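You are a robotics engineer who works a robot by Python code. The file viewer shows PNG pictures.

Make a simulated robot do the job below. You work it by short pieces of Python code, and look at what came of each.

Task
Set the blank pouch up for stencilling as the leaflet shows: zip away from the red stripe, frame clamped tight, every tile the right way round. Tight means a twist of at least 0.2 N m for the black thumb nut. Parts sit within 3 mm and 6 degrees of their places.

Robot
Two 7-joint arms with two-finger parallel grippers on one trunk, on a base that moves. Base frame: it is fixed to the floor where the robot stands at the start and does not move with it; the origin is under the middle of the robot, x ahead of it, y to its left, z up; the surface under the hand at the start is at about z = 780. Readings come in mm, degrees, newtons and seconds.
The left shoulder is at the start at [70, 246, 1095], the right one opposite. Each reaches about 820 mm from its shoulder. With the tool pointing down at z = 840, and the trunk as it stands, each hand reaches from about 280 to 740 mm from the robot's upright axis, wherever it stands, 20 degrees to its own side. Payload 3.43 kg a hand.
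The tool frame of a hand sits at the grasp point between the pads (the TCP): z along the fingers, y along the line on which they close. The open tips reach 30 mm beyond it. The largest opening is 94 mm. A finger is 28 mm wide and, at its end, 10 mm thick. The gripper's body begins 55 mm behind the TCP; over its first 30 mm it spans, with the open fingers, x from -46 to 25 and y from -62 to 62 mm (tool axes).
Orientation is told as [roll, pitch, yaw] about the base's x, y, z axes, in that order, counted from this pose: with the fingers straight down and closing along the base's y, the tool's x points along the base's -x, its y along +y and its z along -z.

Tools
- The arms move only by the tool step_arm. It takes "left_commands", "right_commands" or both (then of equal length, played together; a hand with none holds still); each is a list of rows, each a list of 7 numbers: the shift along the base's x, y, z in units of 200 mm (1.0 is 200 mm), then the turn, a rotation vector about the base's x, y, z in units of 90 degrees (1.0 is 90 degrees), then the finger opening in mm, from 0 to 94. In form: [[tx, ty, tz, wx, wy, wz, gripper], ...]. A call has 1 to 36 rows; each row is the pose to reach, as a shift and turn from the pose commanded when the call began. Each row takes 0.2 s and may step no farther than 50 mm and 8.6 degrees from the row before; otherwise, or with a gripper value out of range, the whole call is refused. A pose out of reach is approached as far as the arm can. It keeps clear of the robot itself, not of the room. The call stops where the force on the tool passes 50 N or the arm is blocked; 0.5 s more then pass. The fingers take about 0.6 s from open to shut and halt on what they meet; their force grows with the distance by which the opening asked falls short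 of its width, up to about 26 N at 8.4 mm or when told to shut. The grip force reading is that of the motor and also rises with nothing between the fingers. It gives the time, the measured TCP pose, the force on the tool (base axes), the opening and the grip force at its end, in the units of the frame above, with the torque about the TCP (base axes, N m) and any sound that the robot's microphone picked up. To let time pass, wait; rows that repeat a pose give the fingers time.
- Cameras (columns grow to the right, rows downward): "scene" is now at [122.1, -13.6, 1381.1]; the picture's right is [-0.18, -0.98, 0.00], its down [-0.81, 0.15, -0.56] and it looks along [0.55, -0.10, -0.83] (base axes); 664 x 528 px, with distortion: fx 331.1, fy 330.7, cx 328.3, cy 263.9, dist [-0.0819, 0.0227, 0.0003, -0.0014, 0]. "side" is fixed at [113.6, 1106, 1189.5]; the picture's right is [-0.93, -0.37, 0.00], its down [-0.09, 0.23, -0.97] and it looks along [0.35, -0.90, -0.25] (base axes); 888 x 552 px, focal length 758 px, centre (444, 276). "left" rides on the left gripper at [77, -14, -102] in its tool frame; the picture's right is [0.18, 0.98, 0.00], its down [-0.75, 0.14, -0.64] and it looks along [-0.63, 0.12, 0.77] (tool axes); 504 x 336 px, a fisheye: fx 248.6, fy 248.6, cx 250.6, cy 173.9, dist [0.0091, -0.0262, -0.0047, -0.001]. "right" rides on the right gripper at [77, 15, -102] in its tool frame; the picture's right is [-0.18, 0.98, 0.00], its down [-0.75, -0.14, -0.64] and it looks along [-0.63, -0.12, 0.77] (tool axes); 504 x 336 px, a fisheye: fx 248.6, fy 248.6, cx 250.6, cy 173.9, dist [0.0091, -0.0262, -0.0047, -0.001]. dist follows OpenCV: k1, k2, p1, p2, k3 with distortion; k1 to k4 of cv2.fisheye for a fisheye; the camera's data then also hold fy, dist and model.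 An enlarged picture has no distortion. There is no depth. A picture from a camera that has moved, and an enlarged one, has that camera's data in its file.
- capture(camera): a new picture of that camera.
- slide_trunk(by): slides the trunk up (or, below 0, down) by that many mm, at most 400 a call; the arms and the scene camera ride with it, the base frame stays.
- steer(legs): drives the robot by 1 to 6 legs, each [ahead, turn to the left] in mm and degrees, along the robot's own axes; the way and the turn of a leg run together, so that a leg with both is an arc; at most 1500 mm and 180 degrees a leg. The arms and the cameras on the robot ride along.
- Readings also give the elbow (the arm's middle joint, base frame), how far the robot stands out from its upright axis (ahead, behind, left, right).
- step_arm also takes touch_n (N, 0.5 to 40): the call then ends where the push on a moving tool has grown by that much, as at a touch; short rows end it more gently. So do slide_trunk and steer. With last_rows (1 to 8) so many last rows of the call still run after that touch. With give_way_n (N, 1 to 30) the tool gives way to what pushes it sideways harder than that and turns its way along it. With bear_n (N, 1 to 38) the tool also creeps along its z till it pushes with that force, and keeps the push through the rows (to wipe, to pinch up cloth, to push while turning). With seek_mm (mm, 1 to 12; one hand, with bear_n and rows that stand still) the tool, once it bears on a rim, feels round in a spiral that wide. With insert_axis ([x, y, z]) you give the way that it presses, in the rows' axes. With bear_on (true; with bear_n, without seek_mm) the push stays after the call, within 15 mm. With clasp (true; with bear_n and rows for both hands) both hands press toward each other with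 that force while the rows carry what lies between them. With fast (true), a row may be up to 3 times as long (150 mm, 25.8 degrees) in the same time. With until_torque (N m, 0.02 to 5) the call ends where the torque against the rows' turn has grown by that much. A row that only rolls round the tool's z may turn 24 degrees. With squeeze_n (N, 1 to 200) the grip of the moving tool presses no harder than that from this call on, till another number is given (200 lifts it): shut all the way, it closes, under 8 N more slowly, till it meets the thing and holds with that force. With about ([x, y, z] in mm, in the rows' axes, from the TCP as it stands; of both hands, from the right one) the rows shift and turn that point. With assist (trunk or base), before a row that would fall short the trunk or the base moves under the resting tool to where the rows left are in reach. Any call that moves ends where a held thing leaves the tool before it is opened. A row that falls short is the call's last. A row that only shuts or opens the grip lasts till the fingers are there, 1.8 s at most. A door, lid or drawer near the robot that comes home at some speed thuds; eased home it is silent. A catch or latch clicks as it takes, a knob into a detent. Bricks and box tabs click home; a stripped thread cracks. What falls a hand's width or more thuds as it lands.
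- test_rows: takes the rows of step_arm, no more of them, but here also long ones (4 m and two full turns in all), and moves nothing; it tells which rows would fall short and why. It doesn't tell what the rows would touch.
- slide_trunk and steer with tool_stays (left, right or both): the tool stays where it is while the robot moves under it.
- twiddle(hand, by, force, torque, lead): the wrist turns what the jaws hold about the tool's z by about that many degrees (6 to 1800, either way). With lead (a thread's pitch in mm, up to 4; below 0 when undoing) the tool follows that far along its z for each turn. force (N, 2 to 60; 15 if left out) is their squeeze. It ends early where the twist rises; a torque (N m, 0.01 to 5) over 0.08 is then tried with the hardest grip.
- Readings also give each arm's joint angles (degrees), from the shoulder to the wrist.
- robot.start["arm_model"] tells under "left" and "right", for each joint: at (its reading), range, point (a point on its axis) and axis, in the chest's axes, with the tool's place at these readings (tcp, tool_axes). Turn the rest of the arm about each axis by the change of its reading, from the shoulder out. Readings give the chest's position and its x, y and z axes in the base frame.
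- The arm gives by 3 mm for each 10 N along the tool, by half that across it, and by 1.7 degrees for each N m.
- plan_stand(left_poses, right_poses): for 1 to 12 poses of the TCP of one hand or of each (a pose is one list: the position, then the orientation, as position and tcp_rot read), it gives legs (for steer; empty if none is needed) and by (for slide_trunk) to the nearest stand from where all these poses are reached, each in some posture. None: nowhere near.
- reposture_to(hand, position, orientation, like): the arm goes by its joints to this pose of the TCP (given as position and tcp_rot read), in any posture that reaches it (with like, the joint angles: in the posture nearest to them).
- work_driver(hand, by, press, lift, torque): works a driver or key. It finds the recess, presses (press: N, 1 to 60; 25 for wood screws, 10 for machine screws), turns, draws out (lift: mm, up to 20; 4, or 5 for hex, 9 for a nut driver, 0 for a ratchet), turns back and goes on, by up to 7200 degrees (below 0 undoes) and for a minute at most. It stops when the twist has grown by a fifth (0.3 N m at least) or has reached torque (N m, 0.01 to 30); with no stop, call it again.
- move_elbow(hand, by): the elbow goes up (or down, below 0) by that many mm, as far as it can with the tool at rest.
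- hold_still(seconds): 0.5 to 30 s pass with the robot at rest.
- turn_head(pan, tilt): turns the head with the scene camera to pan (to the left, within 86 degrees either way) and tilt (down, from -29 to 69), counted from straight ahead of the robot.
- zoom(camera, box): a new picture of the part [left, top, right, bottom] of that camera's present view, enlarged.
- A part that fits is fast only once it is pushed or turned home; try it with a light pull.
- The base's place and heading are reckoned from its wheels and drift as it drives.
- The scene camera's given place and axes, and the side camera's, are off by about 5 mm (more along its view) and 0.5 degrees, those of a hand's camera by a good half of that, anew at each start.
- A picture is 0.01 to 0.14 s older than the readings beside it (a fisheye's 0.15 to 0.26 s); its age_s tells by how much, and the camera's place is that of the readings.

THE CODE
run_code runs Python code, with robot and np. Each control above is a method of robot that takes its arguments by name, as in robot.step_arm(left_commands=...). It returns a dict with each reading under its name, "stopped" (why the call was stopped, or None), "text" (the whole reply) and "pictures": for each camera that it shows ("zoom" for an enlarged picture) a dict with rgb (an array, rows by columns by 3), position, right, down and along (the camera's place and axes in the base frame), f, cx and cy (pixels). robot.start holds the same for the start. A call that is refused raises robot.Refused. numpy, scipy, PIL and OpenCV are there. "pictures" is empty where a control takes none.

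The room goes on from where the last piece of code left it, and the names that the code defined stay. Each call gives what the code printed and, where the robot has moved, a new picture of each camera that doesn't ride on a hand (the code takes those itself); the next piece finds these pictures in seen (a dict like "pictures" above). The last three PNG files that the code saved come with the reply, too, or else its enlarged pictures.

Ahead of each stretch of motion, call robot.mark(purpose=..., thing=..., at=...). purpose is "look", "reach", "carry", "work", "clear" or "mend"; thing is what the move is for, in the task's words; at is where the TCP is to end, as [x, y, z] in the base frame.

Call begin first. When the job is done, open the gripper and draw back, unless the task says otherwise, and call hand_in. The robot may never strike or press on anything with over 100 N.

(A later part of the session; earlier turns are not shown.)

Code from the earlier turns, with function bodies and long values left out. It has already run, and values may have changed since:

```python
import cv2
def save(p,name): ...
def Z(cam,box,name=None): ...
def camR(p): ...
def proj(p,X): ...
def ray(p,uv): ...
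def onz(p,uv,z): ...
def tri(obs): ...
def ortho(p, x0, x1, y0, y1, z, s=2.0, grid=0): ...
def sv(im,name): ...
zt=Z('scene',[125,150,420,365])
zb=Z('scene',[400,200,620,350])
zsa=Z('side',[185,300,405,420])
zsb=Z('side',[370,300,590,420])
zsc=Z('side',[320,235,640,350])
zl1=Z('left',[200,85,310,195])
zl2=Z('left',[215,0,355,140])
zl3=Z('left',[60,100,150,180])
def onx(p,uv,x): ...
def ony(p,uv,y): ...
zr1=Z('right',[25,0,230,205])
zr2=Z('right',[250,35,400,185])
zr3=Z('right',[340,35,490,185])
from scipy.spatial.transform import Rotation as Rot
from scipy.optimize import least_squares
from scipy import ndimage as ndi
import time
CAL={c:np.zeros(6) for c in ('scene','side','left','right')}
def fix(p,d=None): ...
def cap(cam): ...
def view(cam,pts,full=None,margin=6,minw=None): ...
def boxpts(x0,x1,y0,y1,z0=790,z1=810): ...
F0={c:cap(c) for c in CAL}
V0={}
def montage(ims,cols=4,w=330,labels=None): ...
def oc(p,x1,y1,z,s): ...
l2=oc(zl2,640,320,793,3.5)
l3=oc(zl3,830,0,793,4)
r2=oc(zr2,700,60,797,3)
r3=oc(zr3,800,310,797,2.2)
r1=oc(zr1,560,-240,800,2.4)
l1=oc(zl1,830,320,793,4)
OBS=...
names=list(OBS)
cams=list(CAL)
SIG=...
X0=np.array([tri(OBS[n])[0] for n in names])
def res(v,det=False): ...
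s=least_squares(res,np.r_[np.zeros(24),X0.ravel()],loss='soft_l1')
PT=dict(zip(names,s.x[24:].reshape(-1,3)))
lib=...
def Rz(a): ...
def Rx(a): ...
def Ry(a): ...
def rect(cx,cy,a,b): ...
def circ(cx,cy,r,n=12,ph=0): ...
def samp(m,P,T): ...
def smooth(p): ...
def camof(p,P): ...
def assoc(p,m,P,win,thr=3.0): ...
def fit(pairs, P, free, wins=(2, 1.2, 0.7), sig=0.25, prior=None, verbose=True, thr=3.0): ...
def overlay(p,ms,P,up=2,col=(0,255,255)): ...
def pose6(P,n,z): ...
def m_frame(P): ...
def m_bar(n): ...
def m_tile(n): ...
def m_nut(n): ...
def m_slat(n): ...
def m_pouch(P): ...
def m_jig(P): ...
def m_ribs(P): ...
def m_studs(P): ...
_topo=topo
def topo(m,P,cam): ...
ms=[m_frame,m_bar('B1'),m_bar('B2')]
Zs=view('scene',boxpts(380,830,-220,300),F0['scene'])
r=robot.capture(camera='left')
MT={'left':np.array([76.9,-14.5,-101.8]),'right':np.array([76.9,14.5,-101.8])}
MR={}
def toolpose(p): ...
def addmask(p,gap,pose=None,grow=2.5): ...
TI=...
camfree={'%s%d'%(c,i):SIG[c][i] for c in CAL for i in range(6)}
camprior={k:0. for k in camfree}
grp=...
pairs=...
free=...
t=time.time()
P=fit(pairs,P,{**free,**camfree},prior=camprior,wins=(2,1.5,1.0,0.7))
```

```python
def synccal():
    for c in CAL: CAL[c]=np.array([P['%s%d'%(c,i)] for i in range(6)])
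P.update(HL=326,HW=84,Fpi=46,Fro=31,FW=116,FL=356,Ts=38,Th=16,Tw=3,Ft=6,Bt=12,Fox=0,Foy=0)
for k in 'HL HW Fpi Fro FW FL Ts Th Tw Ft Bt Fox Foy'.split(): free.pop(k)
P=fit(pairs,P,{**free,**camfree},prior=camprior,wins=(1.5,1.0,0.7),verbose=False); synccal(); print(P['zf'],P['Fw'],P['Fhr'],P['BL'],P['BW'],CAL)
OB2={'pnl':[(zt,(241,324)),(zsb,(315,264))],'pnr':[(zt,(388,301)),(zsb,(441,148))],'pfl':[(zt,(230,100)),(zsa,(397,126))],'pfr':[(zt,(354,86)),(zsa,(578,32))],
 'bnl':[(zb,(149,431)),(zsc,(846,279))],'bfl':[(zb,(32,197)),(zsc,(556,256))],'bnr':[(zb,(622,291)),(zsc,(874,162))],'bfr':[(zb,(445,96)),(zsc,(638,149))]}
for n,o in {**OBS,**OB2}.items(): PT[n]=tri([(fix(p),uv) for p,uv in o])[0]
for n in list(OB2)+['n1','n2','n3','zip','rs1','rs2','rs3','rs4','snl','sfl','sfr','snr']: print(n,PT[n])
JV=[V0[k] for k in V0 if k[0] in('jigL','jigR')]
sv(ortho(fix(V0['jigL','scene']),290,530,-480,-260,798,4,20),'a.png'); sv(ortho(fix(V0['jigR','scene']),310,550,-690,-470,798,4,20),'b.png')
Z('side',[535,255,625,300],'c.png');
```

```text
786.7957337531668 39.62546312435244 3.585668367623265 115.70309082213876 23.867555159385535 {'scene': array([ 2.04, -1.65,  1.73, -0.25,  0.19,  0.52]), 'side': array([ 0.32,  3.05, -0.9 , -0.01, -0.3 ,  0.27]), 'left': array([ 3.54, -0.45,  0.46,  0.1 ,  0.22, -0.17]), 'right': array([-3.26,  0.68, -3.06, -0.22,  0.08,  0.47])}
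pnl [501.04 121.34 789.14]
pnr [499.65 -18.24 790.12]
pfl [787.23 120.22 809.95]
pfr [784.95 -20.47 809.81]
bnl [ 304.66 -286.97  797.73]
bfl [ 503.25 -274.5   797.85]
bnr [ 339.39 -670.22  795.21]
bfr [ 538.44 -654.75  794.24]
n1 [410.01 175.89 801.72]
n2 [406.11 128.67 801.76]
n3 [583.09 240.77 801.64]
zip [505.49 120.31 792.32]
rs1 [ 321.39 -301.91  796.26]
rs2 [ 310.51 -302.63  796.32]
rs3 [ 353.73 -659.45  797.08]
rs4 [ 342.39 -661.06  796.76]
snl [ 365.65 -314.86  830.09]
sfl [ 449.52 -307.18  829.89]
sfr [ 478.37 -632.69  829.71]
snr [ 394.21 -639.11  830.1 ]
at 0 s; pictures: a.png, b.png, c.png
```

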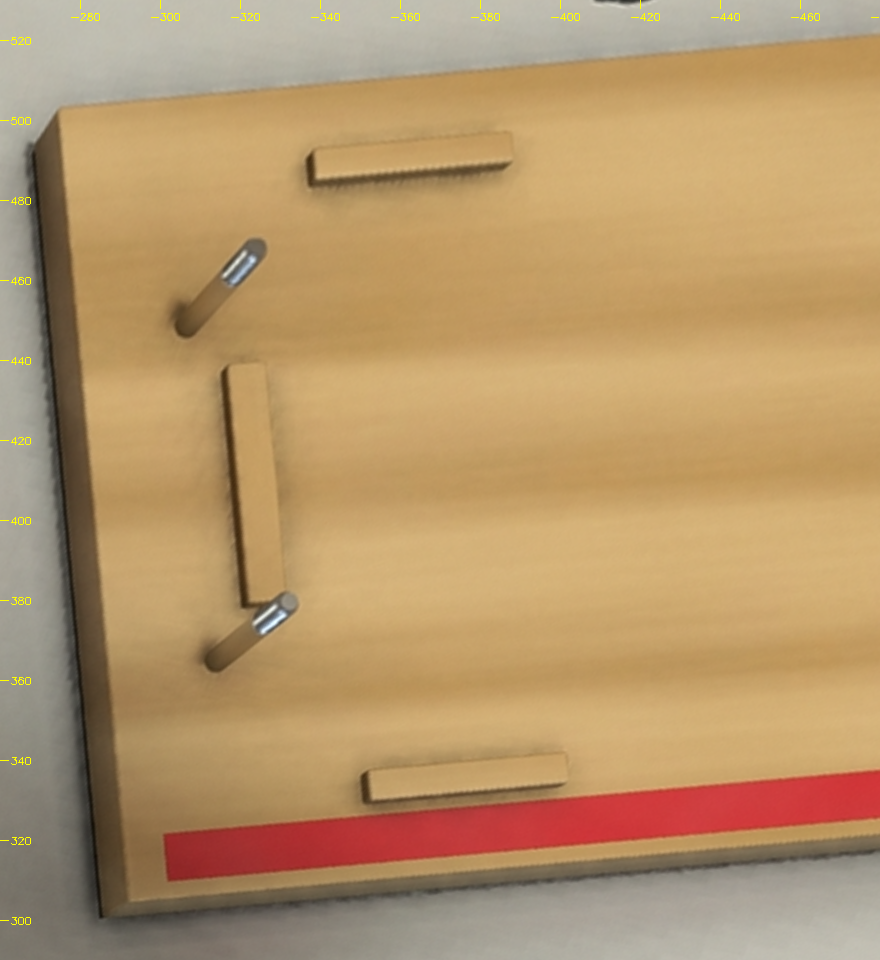

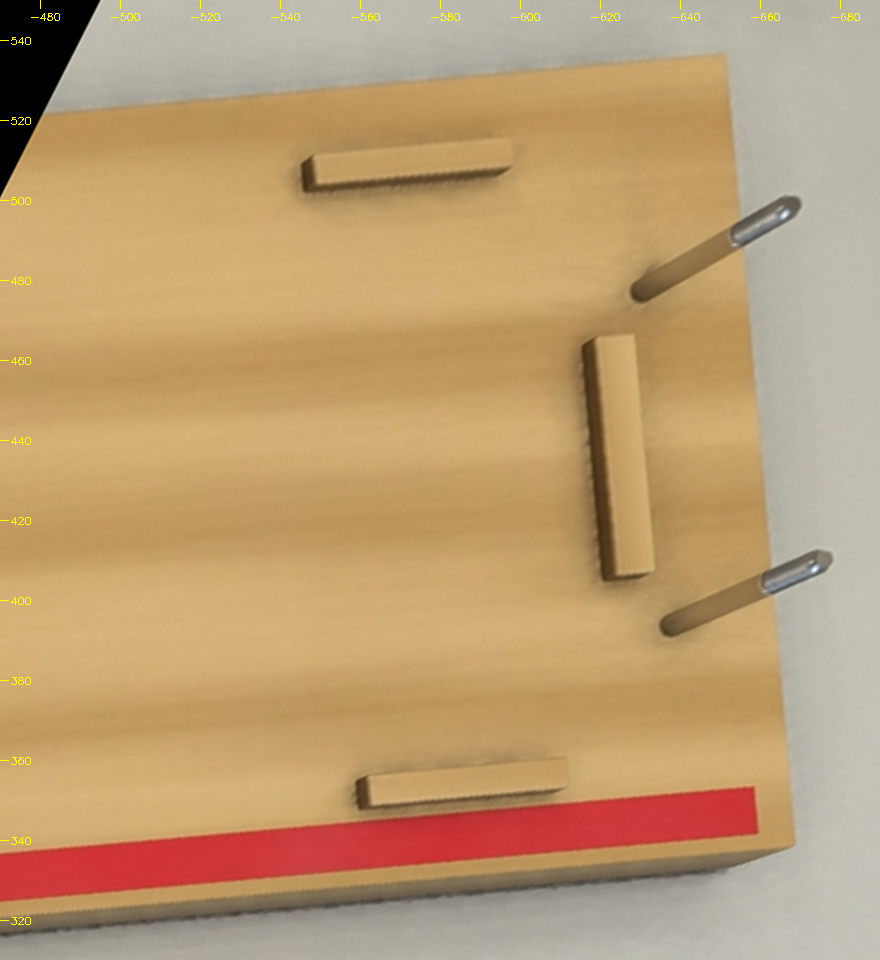

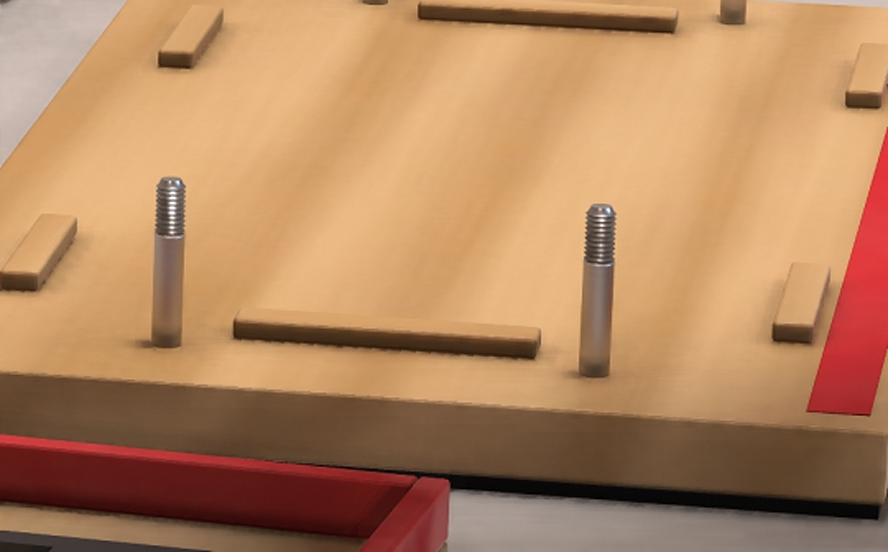

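```python
def m_ribs(P):
    R,t=pose6(P,'J',0); pr=[]; w=P['Kw']; w2=P['Kw2']
    for s in(-1,1):
        pr.append((rect(P['Kox'],s*(P['KL']+w2)/2,P['Kl2'],w2),0,P['Kh'],'all',-5))
        for a in(-1,1): pr.append((rect(P['Kox']+a*(P['KW']+w)/2,s*P['Ky'],w,P['Kl']),0,P['Kh'],'all',-5))
    return R,t,pr
P.update(Jx=421.9,Jy=-473.5,Jz=797,Ja=5.1,Jox=0,JW=200,JL=384,Jt=17,Rx=-90,RW=11.5,RL=359,Kox=0,KL=290,KW=146,Kw=8,Kw2=10,Kl=50,Kl2=60,Ky=105,Kh=3.5,Dr=3,Dh=33.5,
 Ux=643.2,Uy=50.7,Uz=799.6,Ua=-0.35,Up=-4.1,Ur=0,UL=287,UW=140,Ut=4,Zy=66,ZL=277,ZW=6,
 n1x=410,n1y=175.9,n1a=0,n2x=406.1,n2y=128.7,n2a=0,n3x=583.1,n3y=240.8,n3a=0,n4x=786,n4y=-117.5,n4a=0,Nr=13,Nc=3,Nh=15,Nhr=3)
for k,b in {'jigA':(350,470,-345,-290,797,830),'jigB':(380,500,-650,-600,797,830),'jigC':(310,370,-620,-340,797,800),'jigD':(475,520,-610,-330,797,800)}.items():
    for c in('scene','side','right'):
        V0[k,c]=view(c,boxpts(*b),F0[c])
        if c=='right': addmask(V0[k,c],94)
JV=[V0[k] for k in V0 if k[0].startswith('jig')]
jp=[(p,m) for p in JV for m in(m_jig,m_ribs,m_studs)]
jfree={k:2 for k in 'Jx Jy Jz Ja Jox JW JL Jt Rx RW RL Kox KL KW Kw Kw2 Kl Kl2 Ky Kh Dr'.split()}
up=[(V0[k],m_pouch) for k in V0 if k[0] in('pouchN','pouchF') and k!=('pouchF','right')]
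ufree={k:2 for k in 'Ux Uy Uz Ua Up Ur UL UW Ut Zy ZL ZW'.split()}
sp=[(V0[k],m_slat('S1')) for k in V0 if k[0] in('pouchN',)]+[(V0[k],m_slat('S2')) for k in V0 if k[0] in('tiles',)]+[(V0[k],m_slat('S3')) for k in V0 if k[0] in('farL',)]
sfree={k:3 for k in 'SL SW Sh S1x S1y S2x S2y S3x S3y'.split()}
P=fit(jp,P,jfree,wins=(2,1.5,1)); P=fit(up,P,ufree,wins=(2,1.5,1)); P=fit(sp,P,sfree,wins=(3,2,1.5,1))
allp0=pairs+jp+up+sp; allf0={**free,**jfree,**ufree,**sfree}
P=fit(allp0,P,{**allf0,**camfree},prior=camprior,wins=(1.0,0.7)); synccal()
sv(montage([overlay(V0[k],[m_jig,m_ribs,m_studs,m_pouch,m_slat('S1')],P) for k in [('jigA','side'),('jigB','scene'),('pouchN','side'),('pouchN','left')]],2,700),'a.png')
```

```text
n 5368 median|r| 0.08 inl 0.86
Jx=421.67(0.03)  Jy=-472.95(0.05)  Jz=797.00(0.04)  Ja=5.08(0.01)  Jox=-0.36(0.04)  JW=199.72(0.06)  JL=377.77(0.18)  Jt=18.11(0.10)  Rx=-90.01(0.03)  RW=12.03(0.04)  RL=359.67(0.47)  Kox=-0.10(0.04)  KL=292.36(0.16)  KW=147.63(0.08)  Kw=7.36(0.06)  Kw2=9.57(0.10)  Kl=49.61(0.18)  Kl2=59.10(0.14)  Ky=104.95(0.08)  Kh=3.74(0.04)  Dr=2.95(0.02)
n 721 median|r| 0.09 inl 0.94
Ux=642.69(0.10)  Uy=49.76(0.05)  Uz=798.93(0.06)  Ua=-0.20(0.03)  Up=-3.86(0.03)  Ur=0.22(0.04)  UL=287.10(0.23)  UW=139.95(0.10)  Ut=4.65(0.12)  Zy=66.84(0.07)  ZL=275.02(0.50)  ZW=6.46(0.08)
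n 609 median|r| 0.17 inl 0.78
SL=109.65(0.22)  SW=7.47(0.08)  Sh=11.67(0.05)  S1x=592.40(0.16)  S1y=-42.76(0.08)  S2x=594.57(0.15)  S2y=257.07(0.07)  S3x=734.21(0.27)  S3y=226.06(0.07)
n 10917 median|r| 0.08 inl 0.92
zf=786.58(0.90)  Fx=572.61(0.59)  Fy=-123.32(0.55)  Fa=0.73(0.06)  Fw=39.63(0.06)  Fhr=3.58(0.06)  B1x=489.86(0.57)  B1y=185.44(0.55)  B1a=35.40(0.09)  B2x=435.22(0.57)  B2y=51.79(0.56)  B2a=-44.04(0.11)  BL=115.71(0.22)  BW=23.87(0.08)  Bhr=3.63(0.06)  bluex=793.25(0.60)  bluey=264.72(0.60)  bluea=35.11(0.30)  red1x=727.19(0.59)  red1y=256.97(0.58)  red1a=-26.48(0.34)  pink1x=773.98(0.58)  pink1y=184.83(0.60)  pink1a=-23.85(0.36)  tealx=701.44(0.58)  tealy=157.55(0.57)  teala=-4.50(0.33)  pink2x=672.21(0.58)  pink2y=203.68(0.57)  pink2a=-0.47(0.31)  yellowx=640.60(0.57)  yellowy=156.03(0.56)  yellowa=-7.46(0.29)  orangex=579.28(0.57)  orangey=189.17(0.55)  orangea=4.86(0.26)  red2x=492.44(0.59)  red2y=271.11(0.56)  red2a=16.12(0.26)  green1x=425.86(0.59)  green1y=270.01(0.57)  green1a=-21.64(0.28)  green2x=468.44(0.57)  green2y=-28.00(0.56)  green2a=12.03(0.25)  brownx=783.87(0.59)  browny=-61.98(0.61)  browna=26.92(0.39)  purplex=793.70(0.62)  purpley=-170.83(0.61)  purplea=-20.61(0.36)  Jx=422.97(0.75)  Jy=-473.33(0.57)  Jz=796.79(0.90)  Ja=5.19(0.05)  Jox=-0.33(0.04)  JW=199.67(0.08)  JL=377.95(0.23)  Jt=18.14(0.11)  Rx=-90.01(0.04)  RW=12.03(0.04)  RL=359.88(0.48)  Kox=-0.17(0.04)  KL=292.59(0.19)  KW=147.81(0.08)  Kw=7.28(0.05)  Kw2=9.50(0.10)  Kl=49.50(0.18)  Kl2=58.96(0.15)  Ky=105.02(0.09)  Kh=3.74(0.05)  Dr=2.96(0.02)  Ux=642.84(0.57)  Uy=50.00(0.56)  Uz=798.73(0.90)  Ua=-0.09(0.06)  Up=-3.86(0.03)  Ur=0.20(0.04)  UL=287.14(0.24)  UW=139.98(0.12)  Ut=4.58(0.11)  Zy=66.86(0.07)  ZL=274.74(0.50)  ZW=6.45(0.08)  SL=109.65(0.22)  SW=7.47(0.08)  Sh=11.66(0.06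)  S1x=592.85(0.59)  S1y=-42.66(0.56)  S2x=594.40(0.60)  S2y=257.23(0.56)  S3x=733.98(0.64)  S3y=226.49(0.58)  scene0=2.73(0.67)  scene1=-2.38(0.71)  scene2=2.05(0.86)  scene3=-0.28(0.02)  scene4=0.13(0.03)  scene5=0.42(0.04)  side0=2.19(1.15)  side1=3.50(0.90)  side2=-0.55(0.69)  side3=0.00(0.01)  side4=-0.40(0.05)  side5=0.24(0.02)  left0=3.55(0.59)  left1=-0.45(0.73)  left2=0.69(0.82)  left3=0.12(0.04)  left4=0.28(0.04)  left5=-0.27(0.04)  right0=-3.66(0.59)  right1=1.29(0.74)  right2=-2.55(0.84)  right3=-0.21(0.03)  right4=0.15(0.04)  right5=0.36(0.04)
at 0 s; pictures: a.png
```

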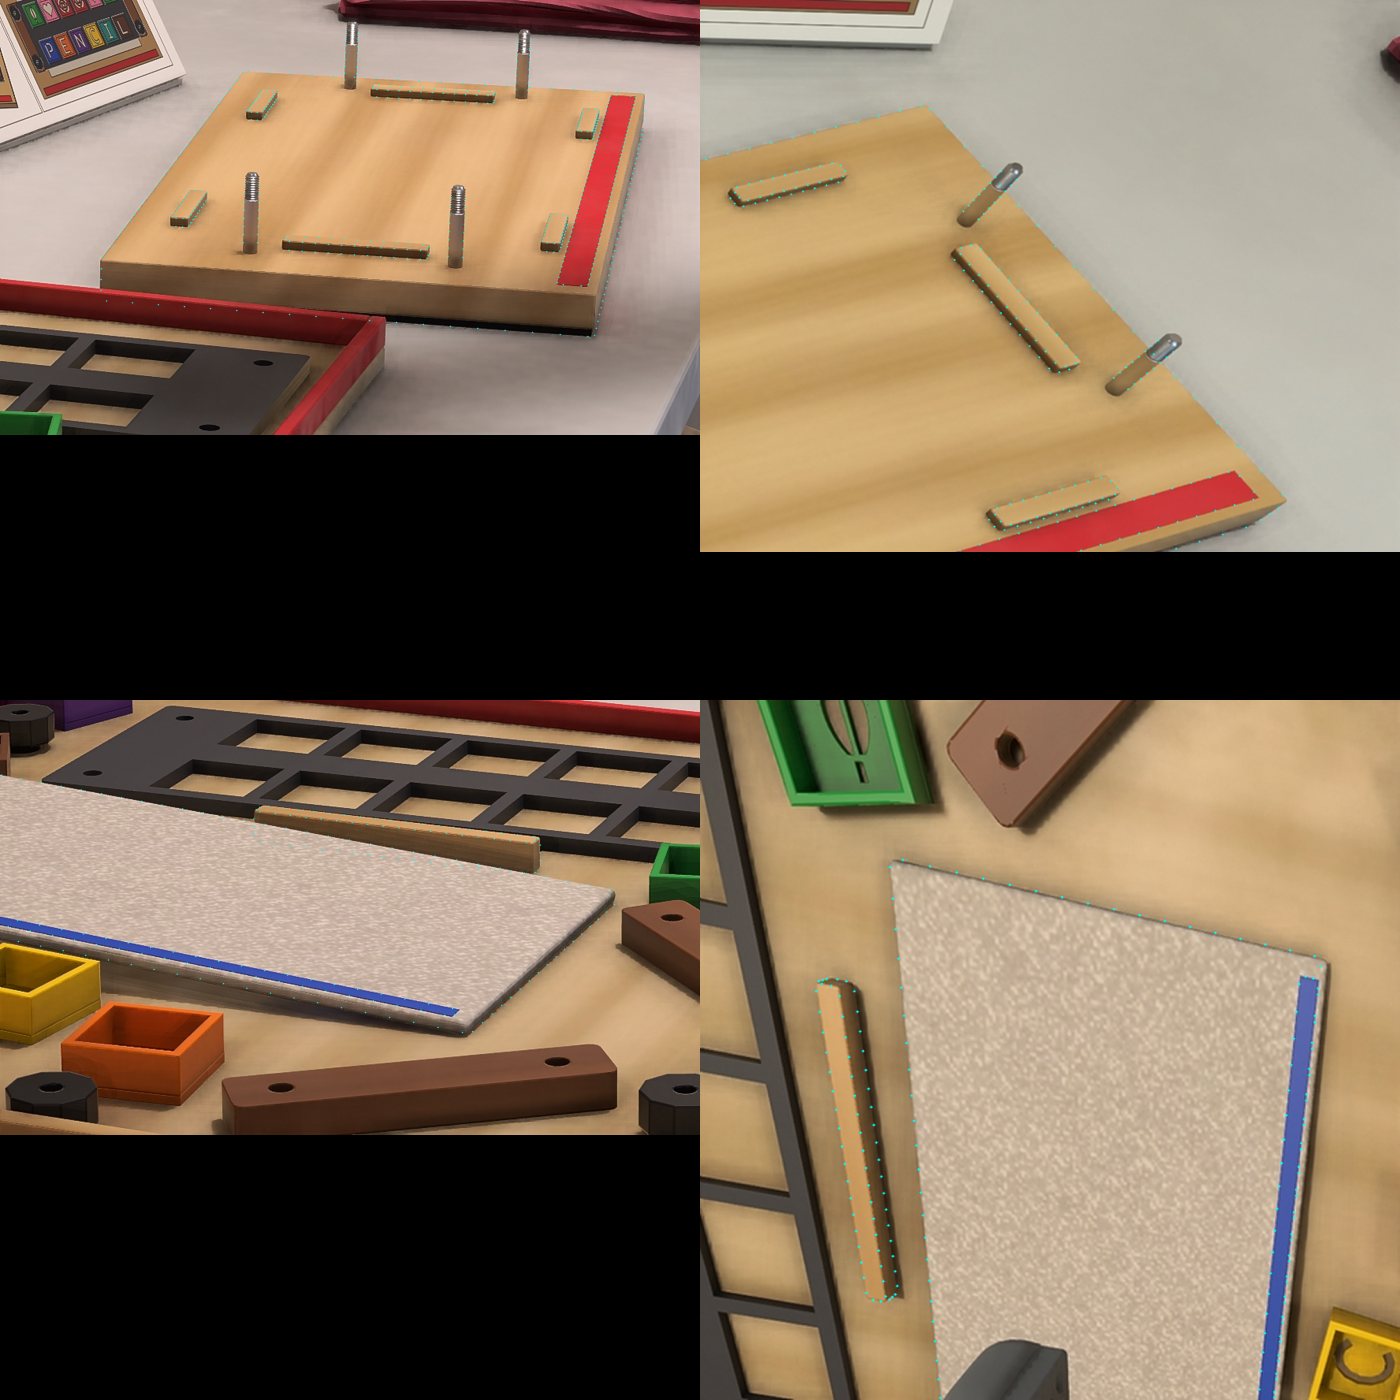

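```python
def m_fing(pose,gap,n='H'):
    t0,R0=pose
    def m(P):
        d=np.array([P.get('%s_%d'%(n,i),0.) for i in range(6)]); R=Rot.from_rotvec(np.radians(d[3:])).as_matrix()@R0; t=t0+d[:3]
        R=R@np.diag([1,-1,-1.]); g=gap+P.get('gg',0)   # z up
        return R,t,[(rect(0,s*(g/2+P['gt']/2),P['gw'],P['gt']),-P['gl'],-8,'silf',5) for s in(-1,1)]
    return m
_topo2=topo
def topo(m,P,cam):
    R,t,pr=m(P)
    if pr[0][3]!='silf': return _topo2(m,P,cam)
    c=(np.asarray(cam)-t)@R; T=[]
    for k,(poly,z0,z1,kind,n) in enumerate(pr):
        e=np.roll(poly,-1,0)-poly; face=((c[:2]-poly)*np.c_[e[:,1],-e[:,0]]).sum(1)>0
        for i in range(4):
            if face[i]!=face[i-1]:
                for s in np.linspace(.2,.9,7): T.append((k,i,i,s,0,1))
            if face[i]:
                for s in (np.linspace(.15,.85,7) if np.linalg.norm(e[i])>15 else (.4,.6)): T.append((k,i,(i+1)%4,s,0,0))
    return np.array(T,float).reshape(-1,6)
P.update(gt=10,gw=28,gl=30,gg=0)
HP0={h:toolpose(F0[h]) for h in MT}
print(HP0)
FV={}
for h in MT:
    t,R=HP0[h]
    for s in(-1,1):
        pts=np.array(boxpts(-16,16,s*45,s*60,0,32))@R.T+t
        FV[h,h,s]=view(h,pts,F0[h])
    for c in('scene','side'):
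        FV[h,c,0]=view(c,np.array(boxpts(-16,16,-60,60,0,32))@R.T+t,F0[c])
sv(montage([overlay(p,[m_fing(HP0[k[0]],93.9)],P) for k,p in FV.items()],3,480,list(FV)),'a.png')
```

```text
{'left': (array([ 532.93,  159.61, 1103.92]), array([[-1., -0.,  0.],
       [-0.,  1., -0.],
       [-0., -0., -1.]])), 'right': (array([ 375.26, -196.66, 1068.29]), array([[-1., -0.,  0.],
       [-0.,  1.,  0.],
       [-0.,  0., -1.]]))}
at 0 s; pictures: a.png
```

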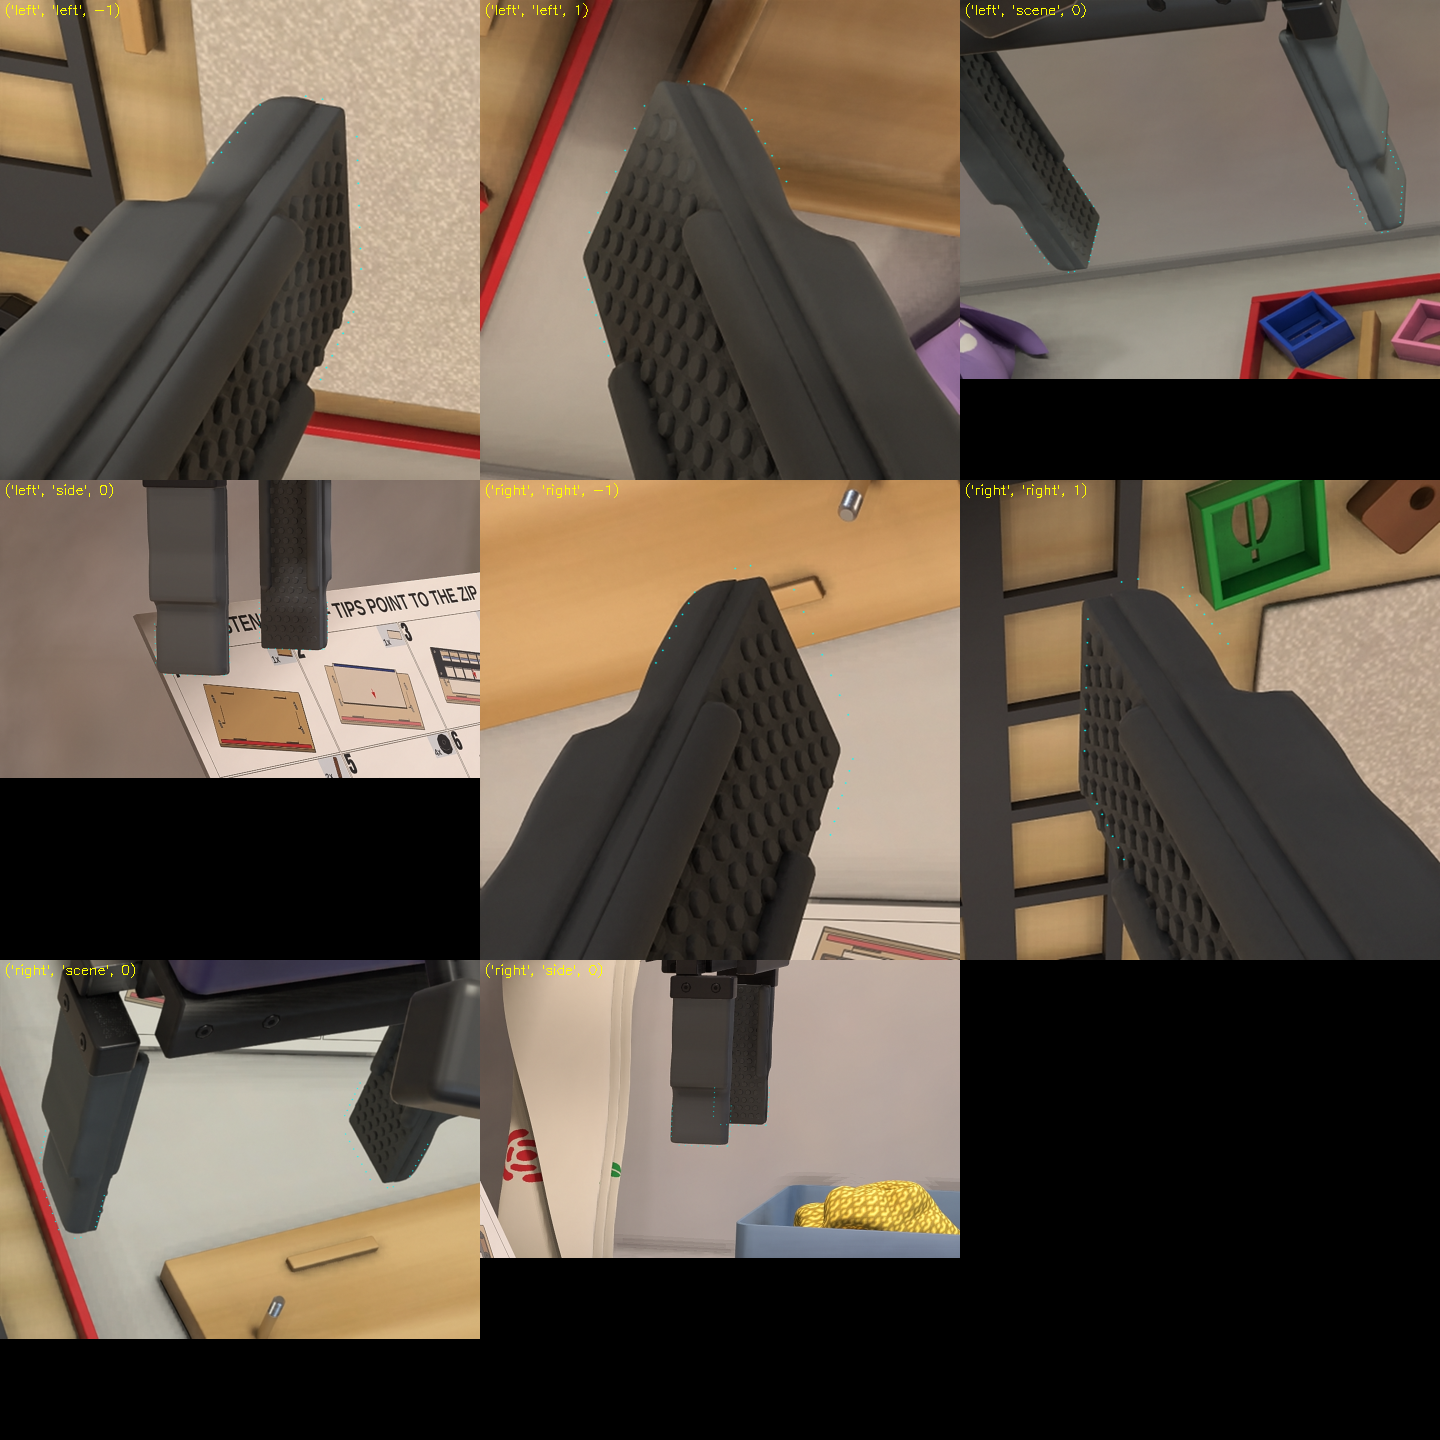

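```python
def tag(p,key,piv): p['nuis']=tuple(p.get('nuis',()))+(key,) if key not in p.get('nuis',()) else p['nuis']; p.setdefault('piv',{})[key]=np.asarray(piv,float)
def nuisfree(key,s=(0.6,0.6,0.6,0.08,0.08,0.08)): return {'%s_%d'%(key,i):s[i] for i in range(6)}
KEY0={'left':'L0','right':'R0'}
for p in list(V0.values())+list(FV.values()):
    if p['cam'] in MT: tag(p,KEY0[p['cam']],HP0[p['cam']][0])
fp=[(p,m_fing(HP0[k[0]],93.9,KEY0[k[0]])) for k,p in FV.items()]
nf0={**nuisfree('L0'),**nuisfree('R0')}
gfree=dict(gt=0.5,gw=0.5,gl=0.3,gg=0.6); gprior=dict(gt=10,gw=28,gl=30,gg=0)
pri={**camprior,**{k:0 for k in nf0},**gprior}
for k in nf0: P.setdefault(k,0.)
P=fit(allp0+fp,P,{**allf0,**camfree,**nf0,**gfree},prior=pri,wins=(2,1.5,1.0,0.7),verbose=False); synccal()
def show(ks): print('  '.join('%s=%.2f'%(k,P[k]) for k in (ks.split() if isinstance(ks,str) else ks)))
show(nf0); show(gfree); print(CAL); show('zf Ux Uy Uz Ua Up Jx Jy Jz Ja S1x S1y Fx Fy Fa yellowx yellowy tealx tealy')
sv(montage([overlay(p,[m_fing(HP0[k[0]],93.9,KEY0[k[0]])],P) for k,p in FV.items()],3,480,list(FV)),'a.png')
```

```text
L0_0=-0.16  L0_1=0.15  L0_2=-0.21  L0_3=-0.01  L0_4=0.01  L0_5=0.06  R0_0=0.36  R0_1=-0.80  R0_2=0.43  R0_3=0.03  R0_4=-0.04  R0_5=-0.02
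gt=9.56  gw=27.51  gl=29.95  gg=1.40
{'scene': array([ 1.68, -1.61,  2.21, -0.26,  0.16,  0.44]), 'side': array([ 1.65,  4.02, -1.31,  0.  , -0.38,  0.24]), 'left': array([ 4.11, -0.55,  0.83,  0.09,  0.25, -0.19]), 'right': array([-2.  ,  0.  , -2.55, -0.19,  0.12,  0.34])}
zf=786.21  Ux=642.64  Uy=50.77  Uz=798.37  Ua=-0.11  Up=-3.86  Jx=422.55  Jy=-472.42  Jz=796.43  Ja=5.17  S1x=592.62  S1y=-41.87  Fx=572.34  Fy=-122.49  Fa=0.71  yellowx=640.44  yellowy=156.78  tealx=701.29  tealy=158.28
at 0 s; pictures: a.png
```

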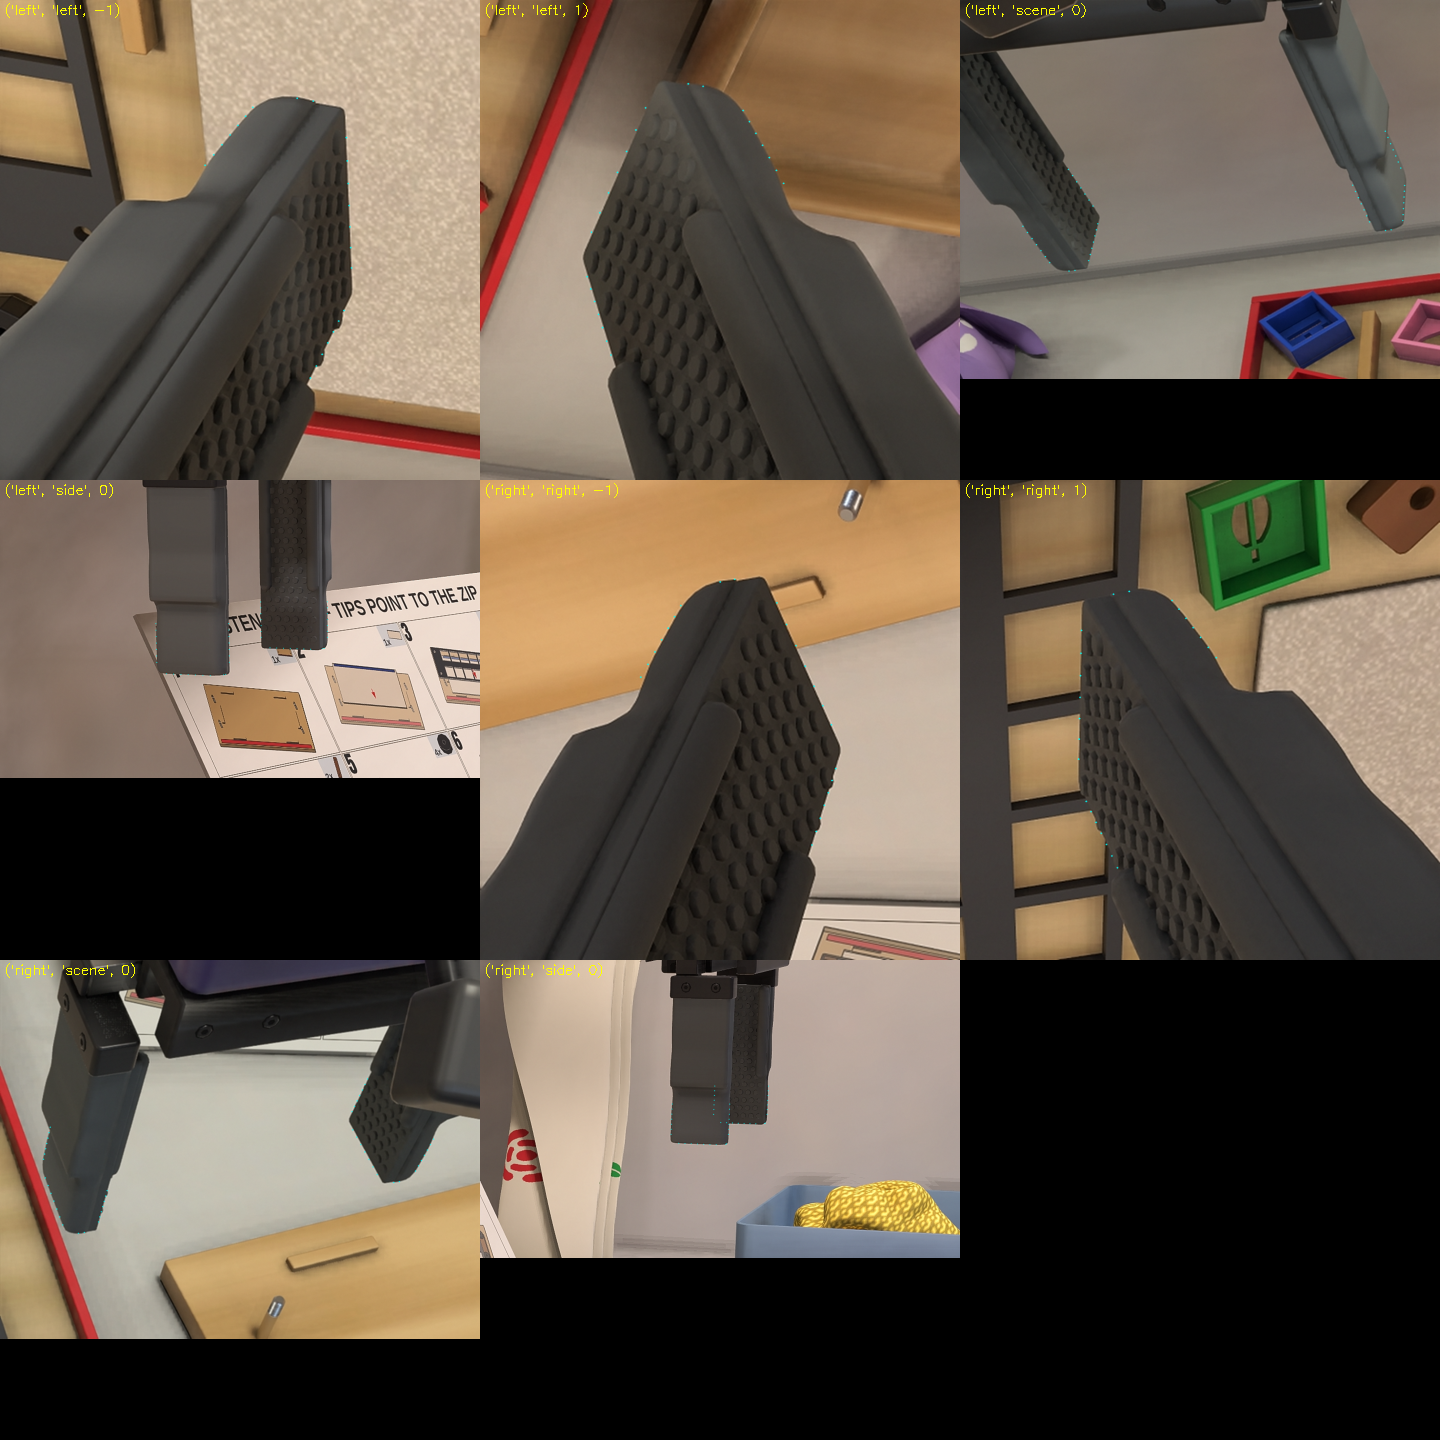

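```python
AM=robot.start['arm_model']
R_DOWN=np.diag([-1.,1,-1])
def Rtool(yaw,pitch=0,roll=0): return Rz(yaw)@Ry(pitch)@Rx(roll)@R_DOWN
def rpy(R): return Rot.from_matrix(R@R_DOWN.T).as_euler('xyz',degrees=True)
def fk(h,q,allp=False):
    a=AM[h]; pts=np.array(a['point'],float); ax=np.array(a['axis'],float); ax/=np.linalg.norm(ax,axis=1)[:,None]
    R=np.eye(3); t=np.zeros(3); Ps=[];As=[]
    for i in range(7):
        Ps.append(R@pts[i]+t); As.append(R@ax[i])
        Ri=Rot.from_rotvec(ax[i]*np.radians(q[i]-a['at'][i])).as_matrix(); t=R@(pts[i]-Ri@pts[i])+t; R=R@Ri
    T=R@np.array(a['tcp'])+t; RT=R@np.array(a['tool_axes'],float).T
    return (T,RT,np.array(Ps),np.array(As)) if allp else (T,RT)
def ik(h,T,RT,q0,it=60):
    q=np.array(q0,float); lim=np.array(AM[h]['range']); mid=lim.mean(1); hw=(lim[:,1]-lim[:,0])/2
    for k in range(it):
        t,R,Ps,As=fk(h,q,True); e=np.r_[T-t,200*Rot.from_matrix(RT@R.T).as_rotvec()]
        if np.linalg.norm(e)<0.2 and k>3: break
        J=np.vstack([np.cross(As,t-Ps).T,200*As.T]); Ji=J.T@np.linalg.inv(J@J.T+25*np.eye(6))
        dq=Ji@e+(np.eye(7)-Ji@J)@(-0.05*((q-mid)/hw)**7); dq*=min(1,0.3/np.abs(dq).max())
        q=np.clip(q+np.degrees(dq),lim[:,0]+2,lim[:,1]-2)
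    return q,np.linalg.norm(e)
def tochest(st,T,R,cz=1094.2):
    Rb=Rz(st[2]); return Rb.T@(np.asarray(T,float)-[st[0],st[1],cz]),Rb.T@R
def J2W(x,y,z=0): return Rz(P['Ja'])@np.array([x,y,z],float)+[P['Jx'],P['Jy'],P['Jz']]
keyp=[[793,265,822],[426,270,822],[794,-171,822],list(J2W(42,-163,55)),list(J2W(-42,-163,55)),[572,-122,820],[406,129,820]]
for yaw in (-45,-85):
    r=robot.plan_stand(left_poses=[list(map(float,p))+[0,0,yaw] for p in keyp]); print(r['text'])
for st in [(42,-91,-65),(60,-80,-55),(80,-100,-50),(70,-120,-50),(50,-70,-60),(90,-130,-45)]:
    sh=Rz(st[2])@[70,246.3,0]+[st[0],st[1],0]; print(st,sh[:2],[int(np.hypot(*(np.array(p)-sh)[:2])) for p in keyp])
```

```text
legs: None
by: None
legs: None
by: None
(42, -91, -65) [294.81 -50.35] [589, 346, 513, 609, 596, 286, 211]
(60, -80, -55) [301.91   3.93] [556, 293, 522, 659, 649, 298, 162]
(80, -100, -50) [313.67   4.7 ] [545, 288, 511, 656, 648, 287, 154]
(70, -120, -50) [303.67 -15.3 ] [563, 310, 514, 640, 629, 288, 176]
(50, -70, -60) [298.3   -7.47] [564, 305, 521, 649, 638, 296, 173]
(90, -130, -45) [313.66  -5.34] [550, 297, 508, 647, 638, 283, 163]
at 0 s; pictures: scene, side
```

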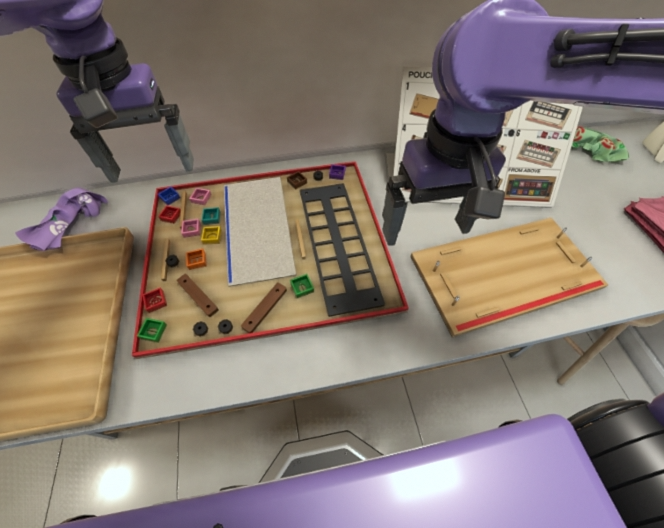

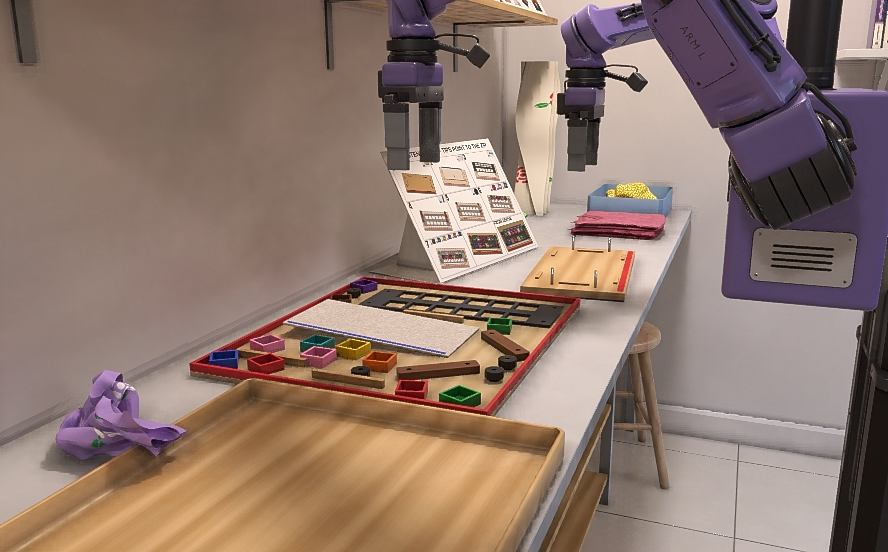

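```python
def bestik(h,st,T,R,cz=1094.2,n=10):
    t,Rc=tochest(st,T,R,cz); lim=np.array(AM[h]['range']); rng=np.random.default_rng(0); best=None
    for k in range(n):
        q0=np.array(AM[h]['at'])+(rng.normal(size=7)*[25,25,35,20,50,20,70] if k else 0); q0=np.clip(q0,lim[:,0]+5,lim[:,1]-5)
        q,e=ik(h,t,Rc,q0)
        if e<1 and q[5]<0:
            mg=np.minimum(q-lim[:,0],lim[:,1]-q).min()
            if best is None or mg>best[0]: best=(mg,q,fk(h,q,True)[2][3])
    return best
keyB={'n1':([410,176,820],-60),'n2':([406,129,820],-60),'n3':([583,241,820],-60),'n4':([786,-117,820],-60),'bar1':([490,185,818],35),'bar2':([435,52,818],-44),'frame':([572,-122,818],0),
'green2':([468,-28,822],-78),'frameP':(J2W(0,0,37),-85),'sNL':(J2W(-42,163,60),-85),'sFR':(J2W(42,-163,60),-85)}
np.set_printoptions(precision=0)
for st,cz in [((-2,-199,-55),1094),((-2,-199,-55),1170),((-6,-111,-75),1150)]:
    print(st,cz,(Rz(st[2])@[70,246.3,0]+[st[0],st[1],0])[:2])
    for k,(T,y) in keyB.items():
        b=bestik('left',st,T,Rtool(y),cz,6); print('  ',k,None if b is None else (int(b[0]),b[1],b[2]))
np.set_printoptions(precision=2)
print(robot.plan_stand(left_poses=[list(map(float,T))+[0,0,y] for T,y in keyB.values()])['text'])
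```

```text
(-2, -199, -55) 1094 [ 240. -115.]
   n1 (2, array([ 168.,   43., -112.,  124.,   66.,  -37., -155.]), array([100., 464., 191.]))
   n2 (2, array([ 168.,   37., -107.,  133.,   66.,  -30., -157.]), array([107., 444., 210.]))
   n3 (2, array([ 167.,   57., -102.,   85.,   46.,  -53., -112.]), array([ 94., 504., 133.]))
   n4 (27, array([142.,  58., -23.,  67., -11., -62., -29.]), array([180., 498.,  97.]))
   bar1 (2, array([ 167.,   45., -103.,  112.,   52.,  -39.,  -37.]), array([103., 472., 181.]))
   bar2 None
   frame (11, array([159.,  29., -48., 125.,   0., -23.,  12.]), array([176., 406., 219.]))
   green2 None
   frameP (33, array([134.,  21.,  23., 110., -39., -48.,  28.]), array([287., 341., 169.]))
   sNL None
   sFR (42, array([ 99.,  19.,  64.,  60., -44., -89.,  32.]), array([351., 316.,  31.]))
(-2, -199, -55) 1170 [ 240. -115.]
   n1 None
   n2 None
   n3 (3, array([ 167.,   68.,  -99.,   79.,   47.,  -46., -115.]), array([ 84., 525.,  81.]))
   n4 (48, array([121.,  74.,  11.,  61., -36., -64., -19.]), array([157., 523.,  19.]))
   bar1 (2, array([ 167.,   58., -100.,  106.,   60.,  -32.,  -47.]), array([ 93., 507., 127.]))
   bar2 (2, array([ 52., 145.,  61., 134., -93., -37.,   7.]), array([-114.,  434.,  126.]))
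   frame (24, array([145.,  39., -41., 119.,  -1., -12.,   8.]), array([210., 444., 161.]))
   green2 (2, array([ 81., 145.,  59., 136., -94., -71.,  -8.]), array([-152.,  434.,   18.]))
   frameP (38, array([122.,  17.,  21., 105., -47., -38.,  29.]), array([321., 322., 126.]))
   sNL (2, array([142.,  -1.,   2., 141., -21.,  -1.,  -7.]), array([271., 239., 210.]))
   sFR (39, array([ 91.,  16.,  62.,  55., -49., -81.,  28.]), array([355., 302.,  -9.]))
(-6, -111, -75) 1150 [ 250. -115.]
   n1 None
   n2 None
   n3 (4, array([ 166.,   77., -127.,   83.,   87.,  -64., -127.]), array([ 63., 534.,  45.]))
   n4 (5, array([164.,  69., -58.,  67.,  -6., -53., -35.]), array([107., 526.,  73.]))
   bar1 (3, array([ 166.,   66., -122.,  110.,   90.,  -51.,  -55.]), array([ 77., 521.,  96.]))
   bar2 None
   frame (5, array([165.,  44., -68., 123.,   0., -13.,   7.]), array([131., 466., 180.]))
   green2 None
   frameP (36, array([132.,  14.,  -4., 108.,  -9., -28.,  -1.]), array([297., 318., 167.]))
   sNL None
   sFR (56, array([ 97.,  36.,  56.,  58., -45., -80.,  29.]), array([319., 396.,  13.]))
legs: [[0.0, -76.0], [309.2, 0.0], [0.0, 46.0]]
by: 100.0
at 0 s; pictures: scene, side
```

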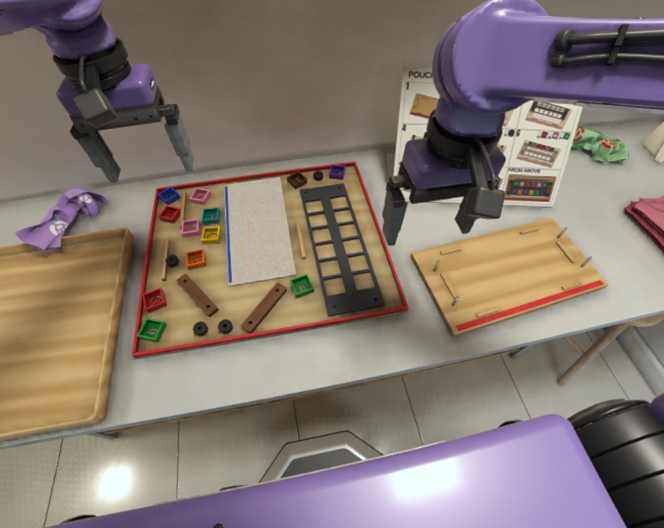

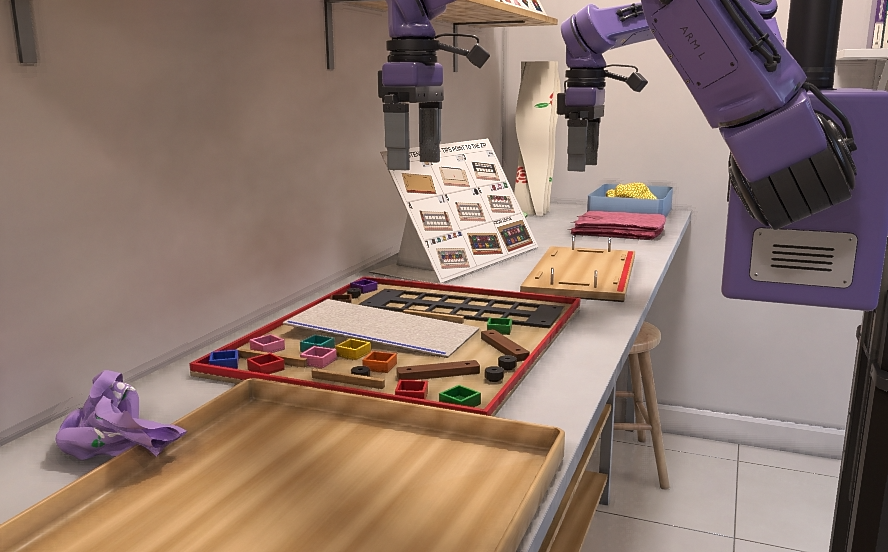

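```python
lib2=r'''
def curpose(h):
    return toolpose(cap(h))
def torows(p0,poses):
    T0,R0=p0
    return [list(map(float,np.r_[(T-T0)/200,Rot.from_matrix(R@R0.T).as_rotvec()/(np.pi/2),np.clip(g,0,94)])) for T,R,g in poses]
def rounded(pts,rad):
    pts=[np.asarray(p,float) for p in pts]; out=[pts[0]]
    for i in range(1,len(pts)-1):
        a,b,c=pts[i-1:i+2]; r=rad[i-1] if hasattr(rad,'__len__') else rad
        la,lc=np.linalg.norm(a-b),np.linalg.norm(c-b)
        ra=min(r,la*(0.98 if i==1 else 0.5)); rc=min(r*2.5,lc*(0.98 if i==len(pts)-2 else 0.5))
        if i==len(pts)-2 and len(pts)>3: ra=min(r*2.5,la*0.5); rc=min(r,lc*0.98)
        A=b+(a-b)/max(la,1e-9)*ra; C=b+(c-b)/max(lc,1e-9)*rc
        out+=[(1-t)**2*A+2*t*(1-t)*b+t*t*C for t in np.linspace(0,1,20)]
    out.append(pts[-1]); out=np.array(out); s=np.r_[0,np.cumsum(np.linalg.norm(np.diff(out,axis=0),axis=1))]+np.arange(len(out))*1e-9
    u=np.linspace(0,s[-1],400); return np.stack([np.interp(u,s,out[:,i]) for i in range(3)],1),u
def plan(p0,pts,e1,g0,g1=None,e0=None,rad=30,rs=(0,0),gs=(0,0),v=46,w=8.2,n=None,ramp=2.0):
    # e: (yaw,pitch,roll); rs/gs: mm at the start and end of the way in which the turn / the opening does not change
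    T0,R0=p0; g1=g0 if g1 is None else g1
    if e0 is None:
        r=rpy(R0); e0=np.array([r[2],r[1],r[0]])
        if e1 is not None: e0[0]+=360*np.round((e1[0]-e0[0])/360)
    e0=np.array(e0,float); e1=e0 if e1 is None else np.array(e1,float)
    X,u=rounded([T0]+list(pts),rad); L=u[-1]
    def fr(a):
        if L-a[0]-a[1]<1e-3: return np.linspace(0,1,len(u))
        return np.clip((u-a[0])/(L-a[0]-a[1]),0,1)
    f=fr(rs); E=e0+(e1-e0)*f[:,None]; G=g0+(g1-g0)*fr(gs)
    c=np.r_[0,np.cumsum(np.maximum(np.diff(u)/v,np.linalg.norm(np.diff(E,axis=0),axis=1)/w))]+np.arange(len(u))*1e-9
    N=n or max(1,int(np.ceil(c[-1]+ramp)))
    tt=np.linspace(0,N,2001); rp=max(min(max(N-c[-1],1e-3),N/2,ramp*1.5 if n is None else N/3),1e-3); sp=np.minimum(1,np.minimum(tt,N-tt)/rp); S=np.cumsum(sp); S=(S-S[0])/(S[-1]-S[0])*c[-1]
    k=np.interp(np.interp(np.arange(1,N+1),tt,S),c,np.arange(len(u))); I=lambda A:np.array([np.interp(k,np.arange(len(u)),a) for a in np.atleast_2d(A.T)]).T
    return [(x,Rtool(*e),float(g[0])) for x,e,g in zip(I(X),I(E),I(G))]
def brief(r,hs=('left','right')):
    print('t',r.get('time_s'),'stopped:',r['stopped'])
    for h in hs: print(' ',h,'pos',r[h+'_position'],'rot',r[h+'_tcp_rot'],'F',r[h+'_force'],'M',r[h+'_torque'],'gap',r[h+'_finger_gap'],'grip',r[h+'_grip_force'],'q',r[h+'_joint angles'])
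    ex=[l for l in r['text'].split('\n') if not l.startswith(('left_','right_','time_s','trunk travel','stands out','chest axes','head pan'))]
    print('  '+' | '.join(ex))
def asif(st,T,R,dz=0):
    Rb=Rz(st[2]); return Rb.T@(np.asarray(T,float)-[st[0],st[1],dz]),Rb.T@R
'''
open('lib2.py','w').write(lib2); exec(lib2)
RU,tU=pose6(P,'U',0); RU=Rz(P['Ua'])@Ry(P['Up'])
dd=3.5; wz=-2.5-dd+30
GL=(np.array([-3.3,84,wz]),Rtool(-90)); GR=(np.array([-1.0,-103,wz]),Rtool(0))
def hands(t,R,m=0): return (t+R@(GL[0]+[0,m,0]),R@GL[1]),(t+R@(GR[0]-[0,m,0]),R@GR[1])
pl,pr_=HP0['left'],HP0['right']
seq=[hands(tU+[0,0,40],RU,4),hands(tU,RU,4),hands(tU+[0,0,30],RU),hands(np.array([560,115,870.]),Rz(-25))]
t,R=asif((0,0,-60),J2W(0,0,6),Rz(P['Ja']-90)); seq+=[hands(t+[0,0,40],R),hands(t,R)]
print(t,rpy(R@R_DOWN))
r=robot.test_rows(left_commands=torows(pl,[(*s[0],50) for s in seq]),right_commands=torows(pr_,[(*s[1],46) for s in seq])); print(r['text']); print(r.keys())
```

```text
[620.4  129.73 802.43] [  0.     0.   -24.83]
every row is in reach
dict_keys(['stopped', 'text', 'every row is in reach', 'pictures'])
at 0 s; pictures: scene, side
```

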